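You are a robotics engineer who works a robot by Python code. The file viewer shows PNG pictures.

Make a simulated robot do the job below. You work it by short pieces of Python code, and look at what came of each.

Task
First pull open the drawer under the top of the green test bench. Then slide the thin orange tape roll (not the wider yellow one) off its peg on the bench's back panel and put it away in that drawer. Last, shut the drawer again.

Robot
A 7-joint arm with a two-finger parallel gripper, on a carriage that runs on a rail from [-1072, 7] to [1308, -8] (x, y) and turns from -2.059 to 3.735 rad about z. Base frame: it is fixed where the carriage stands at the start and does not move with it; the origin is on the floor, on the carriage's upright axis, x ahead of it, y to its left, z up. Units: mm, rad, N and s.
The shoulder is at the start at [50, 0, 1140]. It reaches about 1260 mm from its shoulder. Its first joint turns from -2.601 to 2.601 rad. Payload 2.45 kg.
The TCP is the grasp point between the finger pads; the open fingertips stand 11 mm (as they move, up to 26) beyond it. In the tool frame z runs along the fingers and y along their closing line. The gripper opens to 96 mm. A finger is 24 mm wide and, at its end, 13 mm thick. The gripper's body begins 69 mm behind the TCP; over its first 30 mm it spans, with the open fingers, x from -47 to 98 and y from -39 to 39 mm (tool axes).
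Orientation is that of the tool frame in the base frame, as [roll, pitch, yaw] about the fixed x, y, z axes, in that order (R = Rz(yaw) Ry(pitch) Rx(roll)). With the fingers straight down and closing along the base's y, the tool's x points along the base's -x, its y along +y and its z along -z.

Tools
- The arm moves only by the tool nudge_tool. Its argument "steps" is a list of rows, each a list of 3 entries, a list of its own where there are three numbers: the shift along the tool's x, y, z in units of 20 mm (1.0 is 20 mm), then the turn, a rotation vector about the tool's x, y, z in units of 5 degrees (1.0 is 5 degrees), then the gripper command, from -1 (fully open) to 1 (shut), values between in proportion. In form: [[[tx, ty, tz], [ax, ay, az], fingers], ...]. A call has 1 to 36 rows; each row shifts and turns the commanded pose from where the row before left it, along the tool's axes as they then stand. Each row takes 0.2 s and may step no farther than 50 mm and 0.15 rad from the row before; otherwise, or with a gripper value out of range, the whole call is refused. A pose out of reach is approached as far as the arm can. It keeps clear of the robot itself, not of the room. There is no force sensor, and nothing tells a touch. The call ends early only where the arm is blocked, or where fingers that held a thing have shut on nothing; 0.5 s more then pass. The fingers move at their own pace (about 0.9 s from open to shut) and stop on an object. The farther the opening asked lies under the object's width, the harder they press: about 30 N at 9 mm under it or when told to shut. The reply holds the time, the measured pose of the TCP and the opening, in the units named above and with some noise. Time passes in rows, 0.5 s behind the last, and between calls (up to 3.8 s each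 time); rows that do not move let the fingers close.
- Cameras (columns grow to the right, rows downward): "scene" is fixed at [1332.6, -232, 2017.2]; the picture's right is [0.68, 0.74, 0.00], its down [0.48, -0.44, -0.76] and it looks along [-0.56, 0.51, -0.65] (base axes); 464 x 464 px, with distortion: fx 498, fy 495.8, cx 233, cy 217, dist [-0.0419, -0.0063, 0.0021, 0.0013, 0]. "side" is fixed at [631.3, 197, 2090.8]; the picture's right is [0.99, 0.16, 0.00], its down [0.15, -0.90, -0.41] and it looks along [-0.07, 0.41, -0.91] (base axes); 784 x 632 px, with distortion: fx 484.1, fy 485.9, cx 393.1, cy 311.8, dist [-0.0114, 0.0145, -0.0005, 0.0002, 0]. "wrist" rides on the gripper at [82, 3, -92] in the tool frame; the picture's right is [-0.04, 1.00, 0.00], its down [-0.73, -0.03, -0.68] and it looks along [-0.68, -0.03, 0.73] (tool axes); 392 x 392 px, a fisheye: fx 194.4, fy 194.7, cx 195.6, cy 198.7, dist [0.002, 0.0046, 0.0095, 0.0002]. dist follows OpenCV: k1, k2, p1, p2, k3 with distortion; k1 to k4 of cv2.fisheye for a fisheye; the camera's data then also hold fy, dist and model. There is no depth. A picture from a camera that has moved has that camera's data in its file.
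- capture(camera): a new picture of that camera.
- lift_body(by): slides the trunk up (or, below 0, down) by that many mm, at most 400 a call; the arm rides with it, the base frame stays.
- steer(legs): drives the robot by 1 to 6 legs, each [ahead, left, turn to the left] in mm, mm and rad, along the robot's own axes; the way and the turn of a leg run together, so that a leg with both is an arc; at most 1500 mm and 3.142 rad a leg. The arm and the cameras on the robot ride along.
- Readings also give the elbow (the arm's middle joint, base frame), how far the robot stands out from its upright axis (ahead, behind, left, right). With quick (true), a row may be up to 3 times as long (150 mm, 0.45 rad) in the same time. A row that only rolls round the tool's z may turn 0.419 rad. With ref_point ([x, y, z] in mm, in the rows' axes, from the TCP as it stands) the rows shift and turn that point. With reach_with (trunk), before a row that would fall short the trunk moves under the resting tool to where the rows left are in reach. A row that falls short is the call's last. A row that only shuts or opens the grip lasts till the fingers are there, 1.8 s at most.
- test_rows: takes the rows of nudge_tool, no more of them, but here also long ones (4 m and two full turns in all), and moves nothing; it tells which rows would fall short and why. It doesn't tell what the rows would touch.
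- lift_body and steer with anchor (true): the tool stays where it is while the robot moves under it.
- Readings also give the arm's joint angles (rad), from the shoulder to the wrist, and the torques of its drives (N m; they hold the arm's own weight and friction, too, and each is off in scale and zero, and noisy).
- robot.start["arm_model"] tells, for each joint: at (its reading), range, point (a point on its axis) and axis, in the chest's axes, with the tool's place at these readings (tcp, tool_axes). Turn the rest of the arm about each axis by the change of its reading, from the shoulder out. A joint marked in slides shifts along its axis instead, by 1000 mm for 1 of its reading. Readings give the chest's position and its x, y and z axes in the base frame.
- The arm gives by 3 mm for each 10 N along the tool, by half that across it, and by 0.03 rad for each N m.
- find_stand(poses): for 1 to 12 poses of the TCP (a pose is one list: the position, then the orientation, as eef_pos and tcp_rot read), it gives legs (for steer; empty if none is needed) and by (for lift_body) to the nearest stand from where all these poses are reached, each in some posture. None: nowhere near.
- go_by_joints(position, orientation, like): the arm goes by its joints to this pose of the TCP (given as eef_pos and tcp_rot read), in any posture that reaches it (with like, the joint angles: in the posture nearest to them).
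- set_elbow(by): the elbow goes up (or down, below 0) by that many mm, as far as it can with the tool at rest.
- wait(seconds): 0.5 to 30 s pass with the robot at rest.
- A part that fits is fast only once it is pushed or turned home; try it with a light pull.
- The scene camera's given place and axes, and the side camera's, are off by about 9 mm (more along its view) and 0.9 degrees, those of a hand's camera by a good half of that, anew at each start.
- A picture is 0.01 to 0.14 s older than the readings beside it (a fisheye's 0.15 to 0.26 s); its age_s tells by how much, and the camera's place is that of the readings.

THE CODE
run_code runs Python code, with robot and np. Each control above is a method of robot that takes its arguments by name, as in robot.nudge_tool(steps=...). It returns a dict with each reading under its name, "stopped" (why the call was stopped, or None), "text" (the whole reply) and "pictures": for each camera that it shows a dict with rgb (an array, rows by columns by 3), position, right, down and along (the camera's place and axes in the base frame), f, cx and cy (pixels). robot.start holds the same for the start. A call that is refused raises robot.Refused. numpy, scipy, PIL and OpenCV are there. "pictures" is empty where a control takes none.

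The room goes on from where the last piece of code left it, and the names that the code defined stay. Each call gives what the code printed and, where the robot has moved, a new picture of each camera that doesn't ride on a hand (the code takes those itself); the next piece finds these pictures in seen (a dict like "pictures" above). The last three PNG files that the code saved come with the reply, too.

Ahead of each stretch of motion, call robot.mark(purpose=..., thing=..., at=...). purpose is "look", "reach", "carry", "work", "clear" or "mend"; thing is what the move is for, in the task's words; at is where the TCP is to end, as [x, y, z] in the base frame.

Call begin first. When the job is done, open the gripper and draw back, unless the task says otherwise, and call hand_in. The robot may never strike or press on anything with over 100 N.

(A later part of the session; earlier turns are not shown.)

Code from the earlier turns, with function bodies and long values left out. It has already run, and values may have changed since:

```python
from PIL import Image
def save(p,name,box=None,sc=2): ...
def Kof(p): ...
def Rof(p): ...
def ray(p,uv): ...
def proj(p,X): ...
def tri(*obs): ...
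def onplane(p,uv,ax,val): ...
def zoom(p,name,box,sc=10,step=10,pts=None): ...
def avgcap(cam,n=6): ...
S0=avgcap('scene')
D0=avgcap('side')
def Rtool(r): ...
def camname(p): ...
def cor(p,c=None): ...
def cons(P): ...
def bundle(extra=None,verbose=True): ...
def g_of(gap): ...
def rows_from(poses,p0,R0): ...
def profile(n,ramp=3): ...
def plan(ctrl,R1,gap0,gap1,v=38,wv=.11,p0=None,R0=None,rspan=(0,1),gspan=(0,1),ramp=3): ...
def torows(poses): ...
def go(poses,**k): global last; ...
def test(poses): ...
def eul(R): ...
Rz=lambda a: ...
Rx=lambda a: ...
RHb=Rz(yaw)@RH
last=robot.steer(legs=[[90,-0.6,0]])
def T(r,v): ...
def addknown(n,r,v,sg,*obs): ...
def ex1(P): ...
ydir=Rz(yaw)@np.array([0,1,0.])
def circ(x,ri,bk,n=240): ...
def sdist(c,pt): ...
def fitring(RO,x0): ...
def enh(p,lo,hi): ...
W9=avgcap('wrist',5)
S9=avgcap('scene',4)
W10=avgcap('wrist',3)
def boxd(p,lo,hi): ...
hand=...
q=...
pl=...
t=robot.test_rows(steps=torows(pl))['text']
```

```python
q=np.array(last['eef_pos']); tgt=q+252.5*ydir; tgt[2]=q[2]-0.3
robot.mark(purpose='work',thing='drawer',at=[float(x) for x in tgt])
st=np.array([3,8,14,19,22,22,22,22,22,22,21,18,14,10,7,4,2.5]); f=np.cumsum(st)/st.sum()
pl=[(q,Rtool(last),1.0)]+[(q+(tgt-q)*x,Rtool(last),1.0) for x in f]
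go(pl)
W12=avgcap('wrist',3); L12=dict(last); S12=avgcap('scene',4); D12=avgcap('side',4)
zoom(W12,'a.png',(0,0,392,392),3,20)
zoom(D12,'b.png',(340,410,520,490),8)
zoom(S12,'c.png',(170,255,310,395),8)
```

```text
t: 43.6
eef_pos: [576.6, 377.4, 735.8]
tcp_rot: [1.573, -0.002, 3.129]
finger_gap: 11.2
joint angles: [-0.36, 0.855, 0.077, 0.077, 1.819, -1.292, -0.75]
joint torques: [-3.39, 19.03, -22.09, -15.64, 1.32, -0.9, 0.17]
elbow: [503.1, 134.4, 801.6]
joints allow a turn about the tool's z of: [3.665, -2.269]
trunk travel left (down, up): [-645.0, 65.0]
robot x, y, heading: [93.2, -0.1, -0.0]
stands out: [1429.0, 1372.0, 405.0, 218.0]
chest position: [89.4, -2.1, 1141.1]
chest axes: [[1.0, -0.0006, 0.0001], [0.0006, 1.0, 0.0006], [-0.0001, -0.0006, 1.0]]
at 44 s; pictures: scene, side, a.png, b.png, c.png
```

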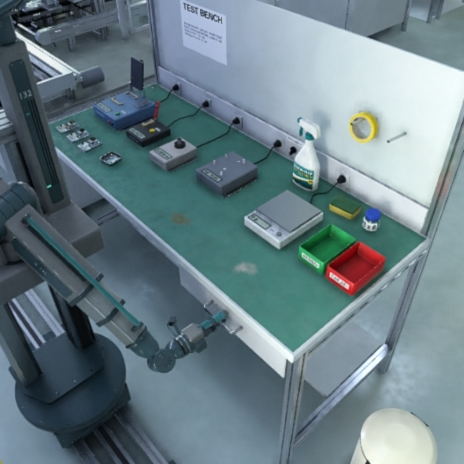

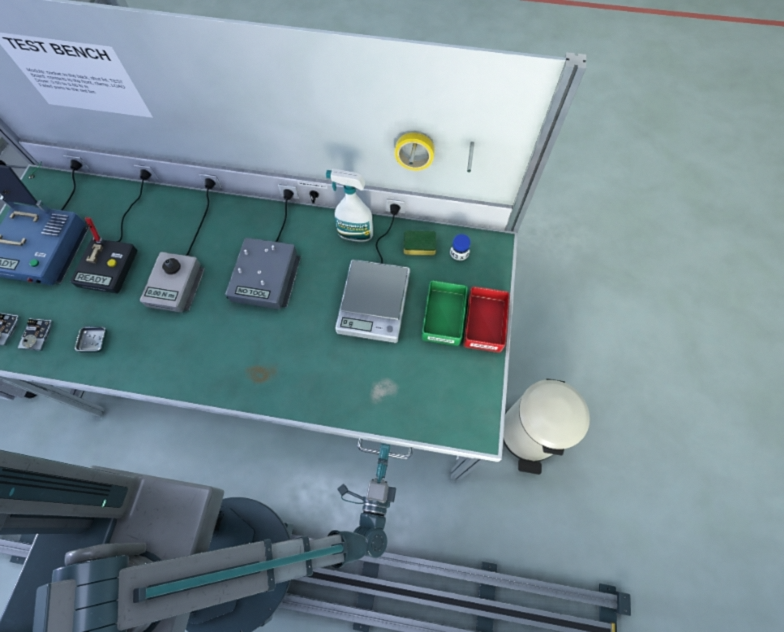

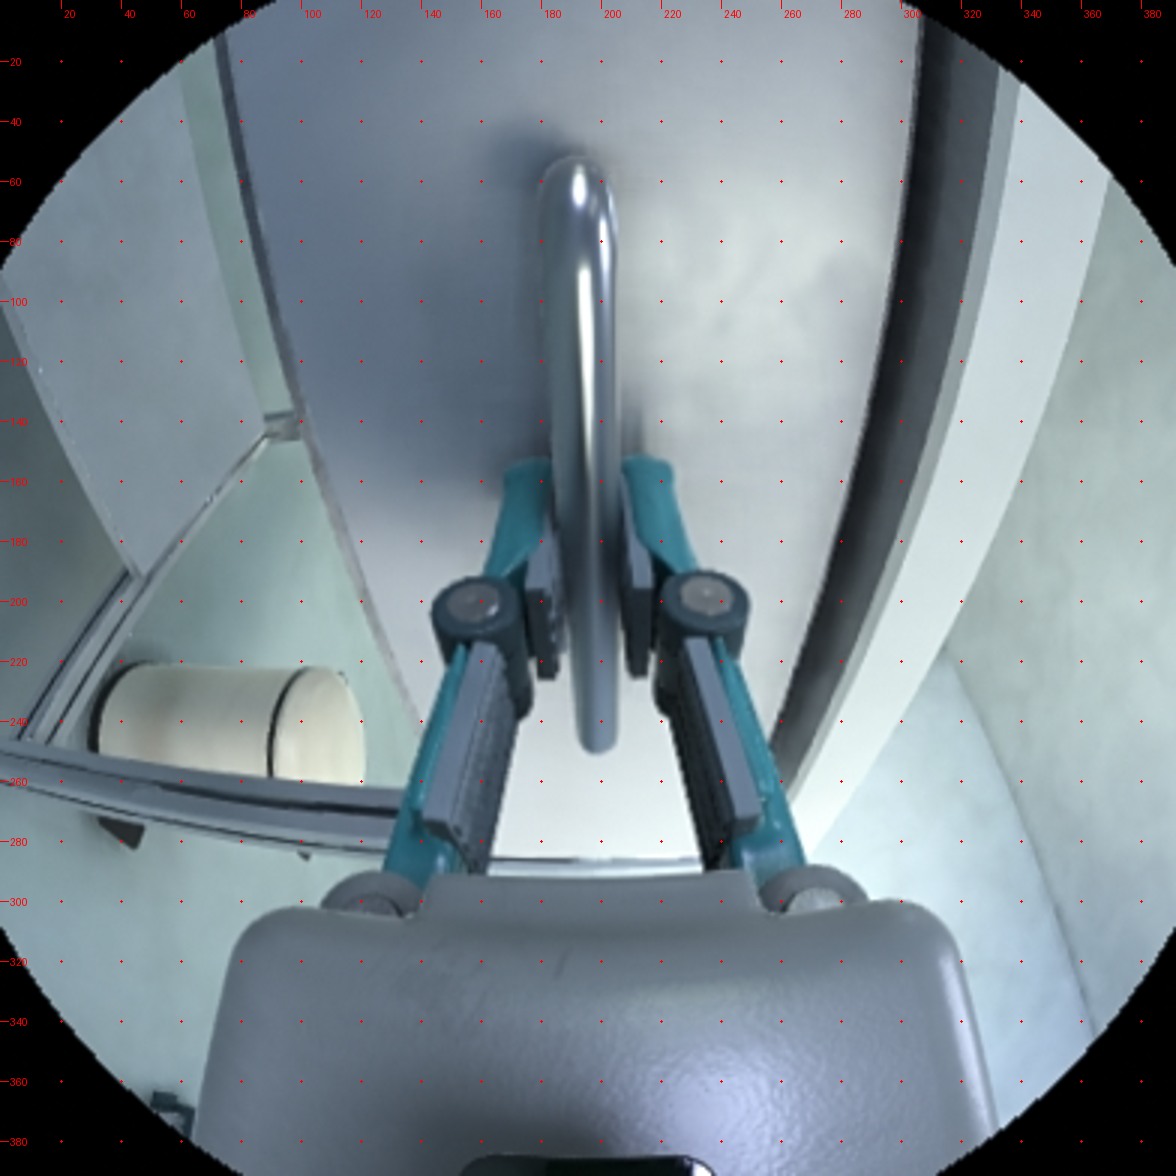

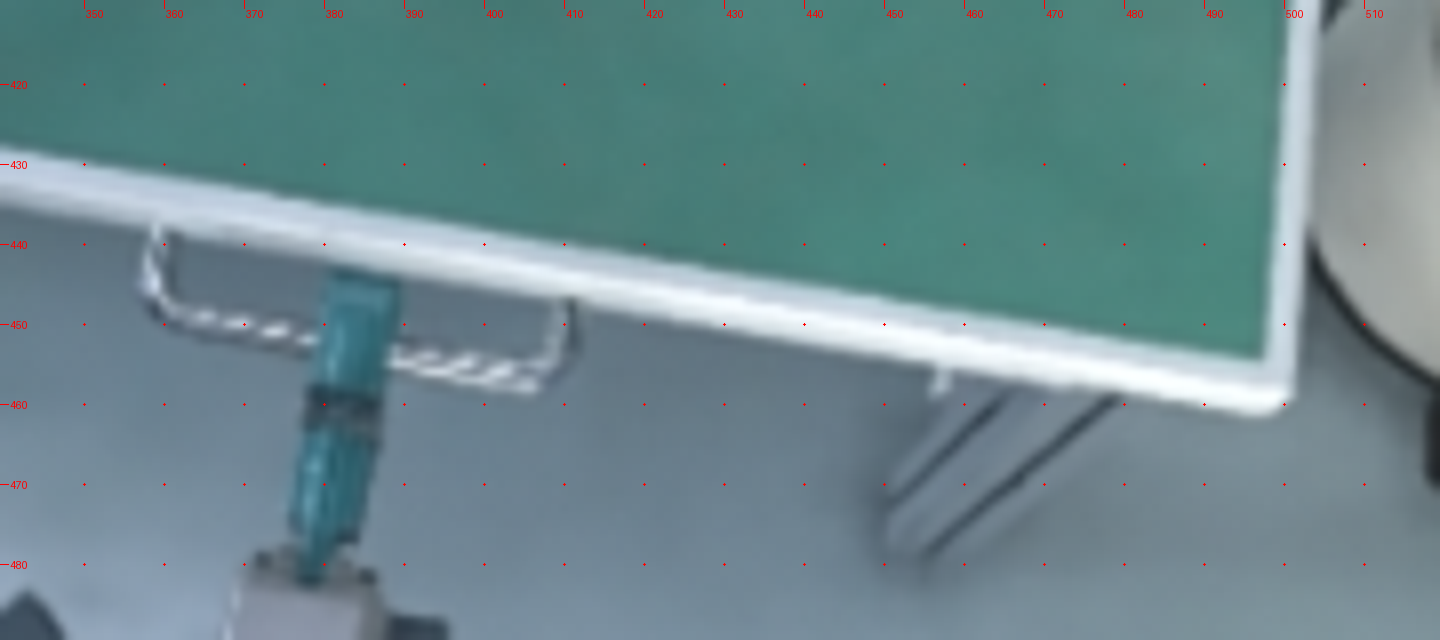

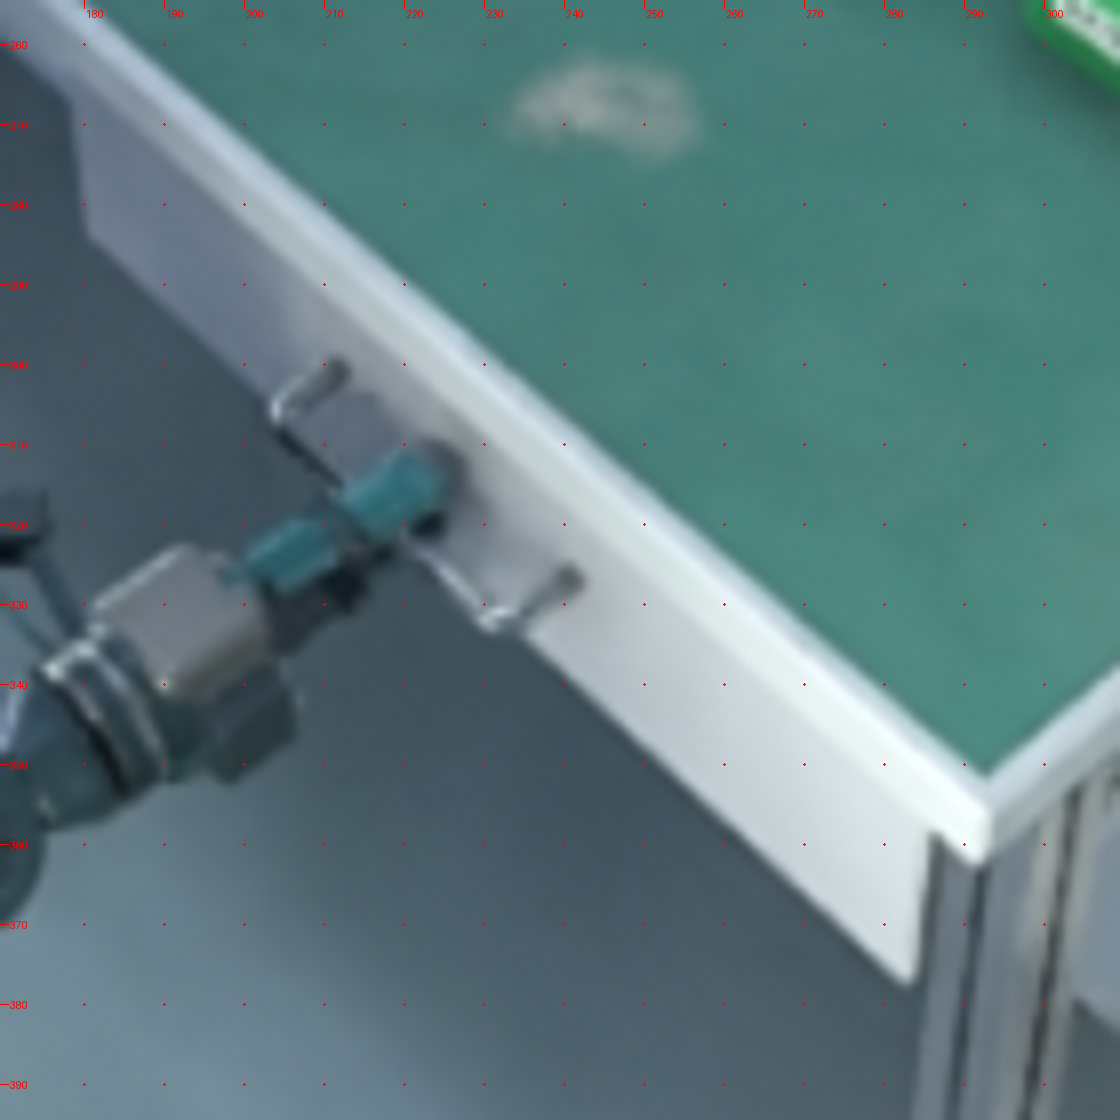

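```python
q=np.array(last['eef_pos']); tgt=q-160*ydir
robot.mark(purpose='clear',thing='drawer handle',at=[float(x) for x in tgt])
go([(q,Rtool(last),g_of(40))]+plan([tgt],Rtool(last),40,96,v=34,ramp=3,gspan=(0.1,.8)))
S13=avgcap('scene',5); D13=avgcap('side',5)
for a,b,n in((S0,S13,'a.png'),(D0,D13,'b.png')):
    d=np.abs(a['rgb']-b['rgb']*np.median(a['rgb']/(b['rgb']+1e-3))).max(2)
    Image.fromarray(np.clip(d*4,0,255).astype(np.uint8)).resize((d.shape[1]*3//2,d.shape[0]*3//2)).save(n)
zoom(D13,'c.png',(340,410,520,490),8)
```

```text
t: 46.3
eef_pos: [577.2, 221.0, 737.3]
tcp_rot: [1.573, 0.001, 3.133]
finger_gap: 95.6
joint angles: [-0.014, 0.822, 0.066, 0.066, 1.585, -1.553, -0.749]
joint torques: [0.28, 14.19, -26.45, -19.85, 0.95, -1.09, 0.12]
elbow: [499.8, 2.7, 804.6]
joints allow a turn about the tool's z of: [3.665, -2.269]
trunk travel left (down, up): [-645.0, 65.0]
robot x, y, heading: [93.2, -0.1, -0.0]
stands out: [1429.0, 1373.0, 333.0, 218.0]
chest position: [89.6, -0.3, 1140.0]
chest axes: [[1.0, 0.0, 0.0], [0.0, 1.0, 0.0], [0.0, 0.0, 1.0]]
at 46 s; pictures: scene, side, a.png, b.png, c.png
```

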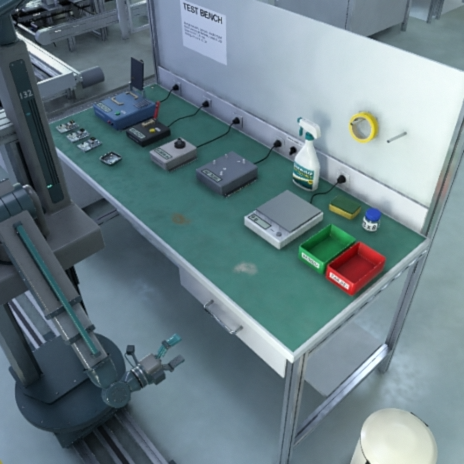

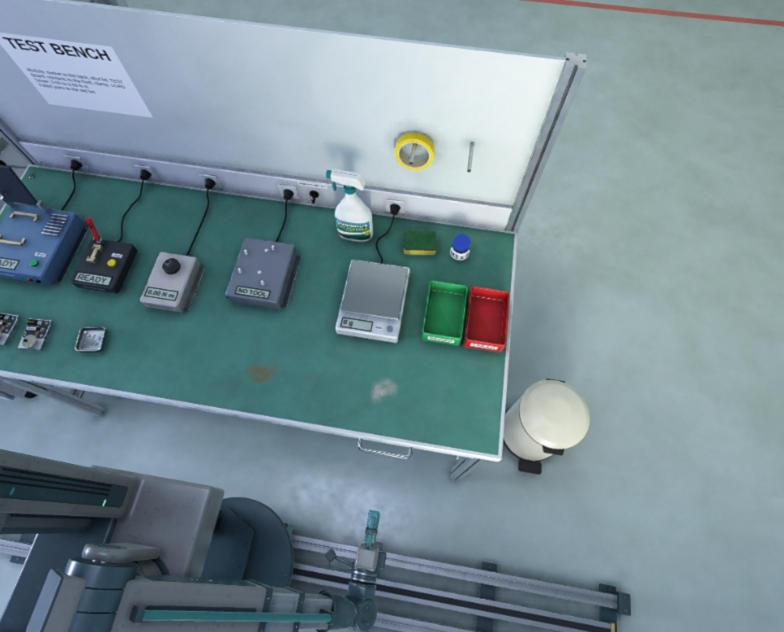

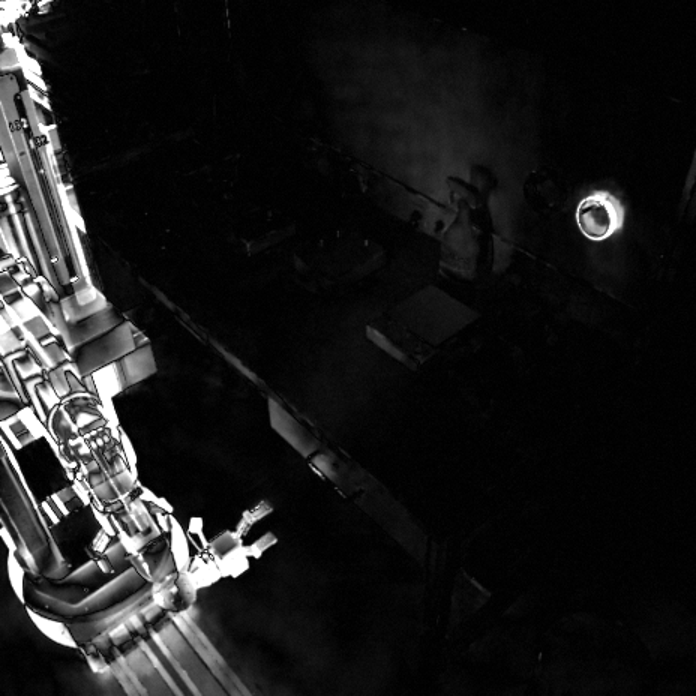

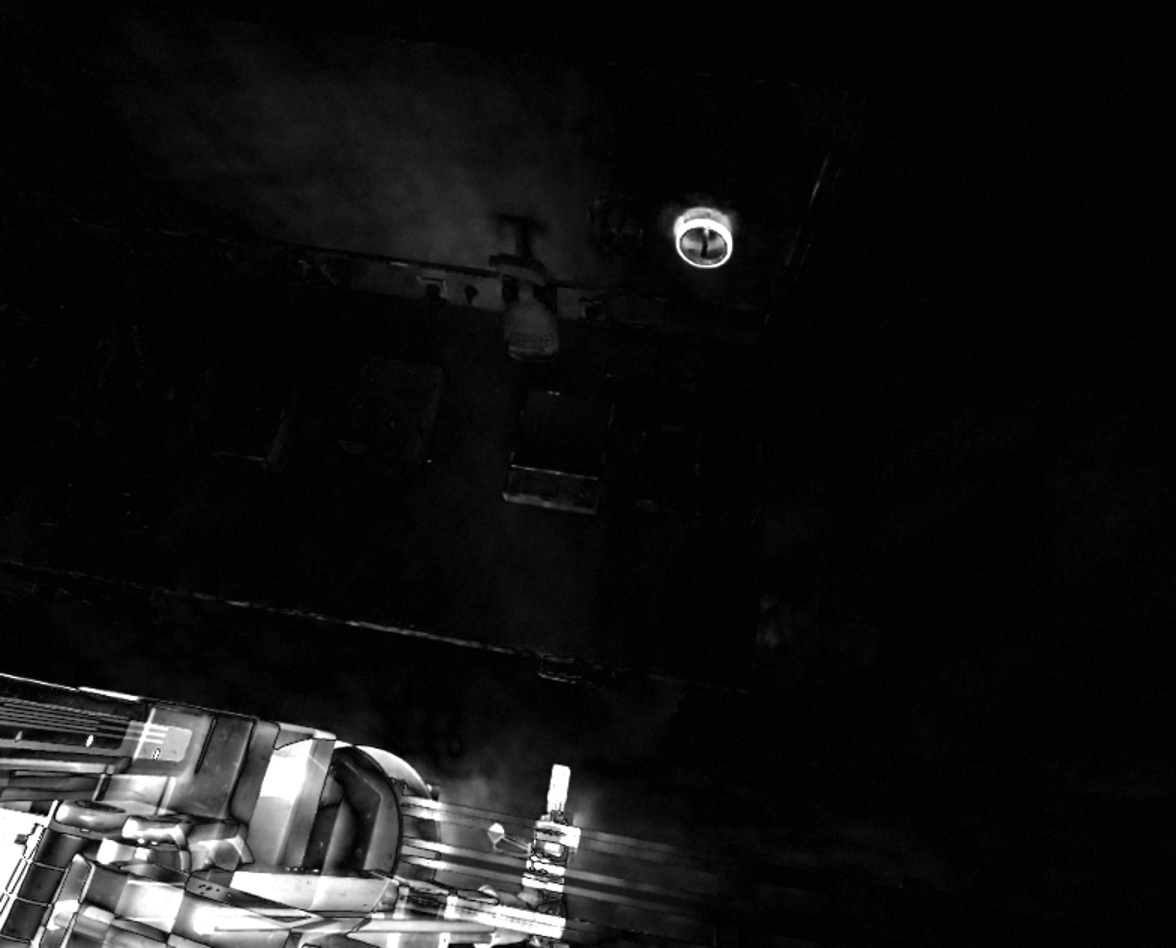

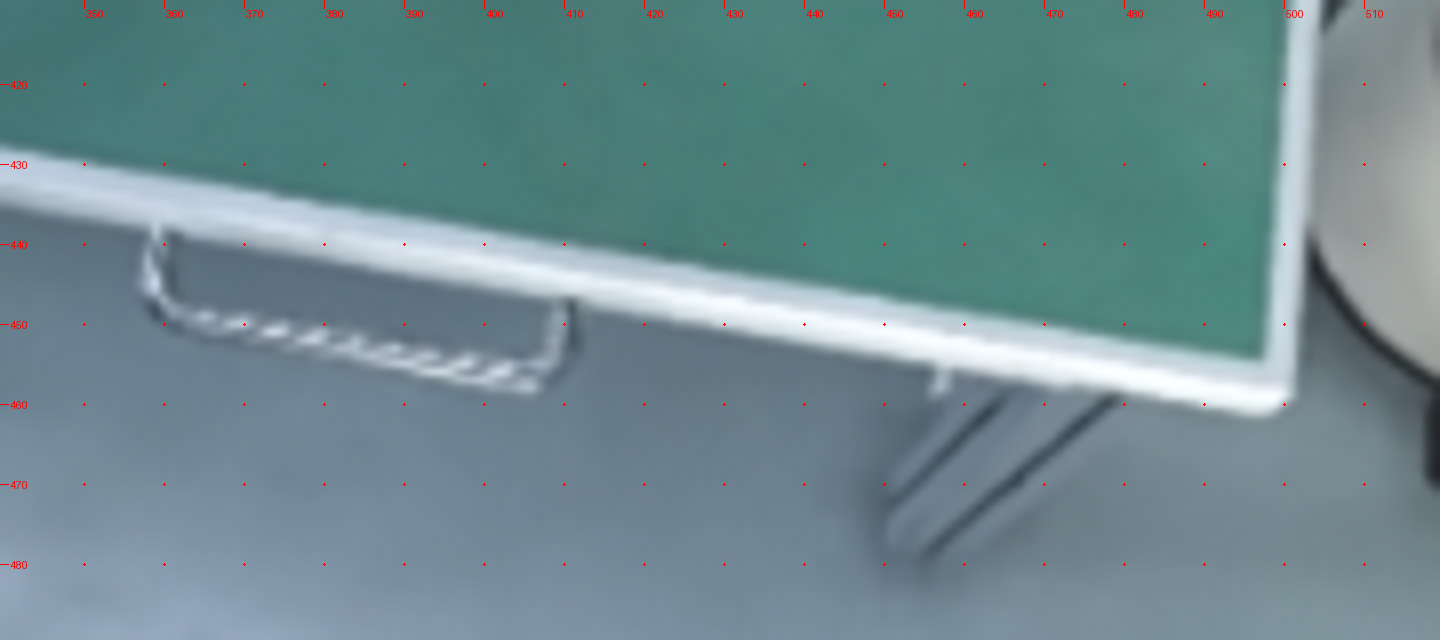

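Request:
hand_in()

```text
Handed in.
```

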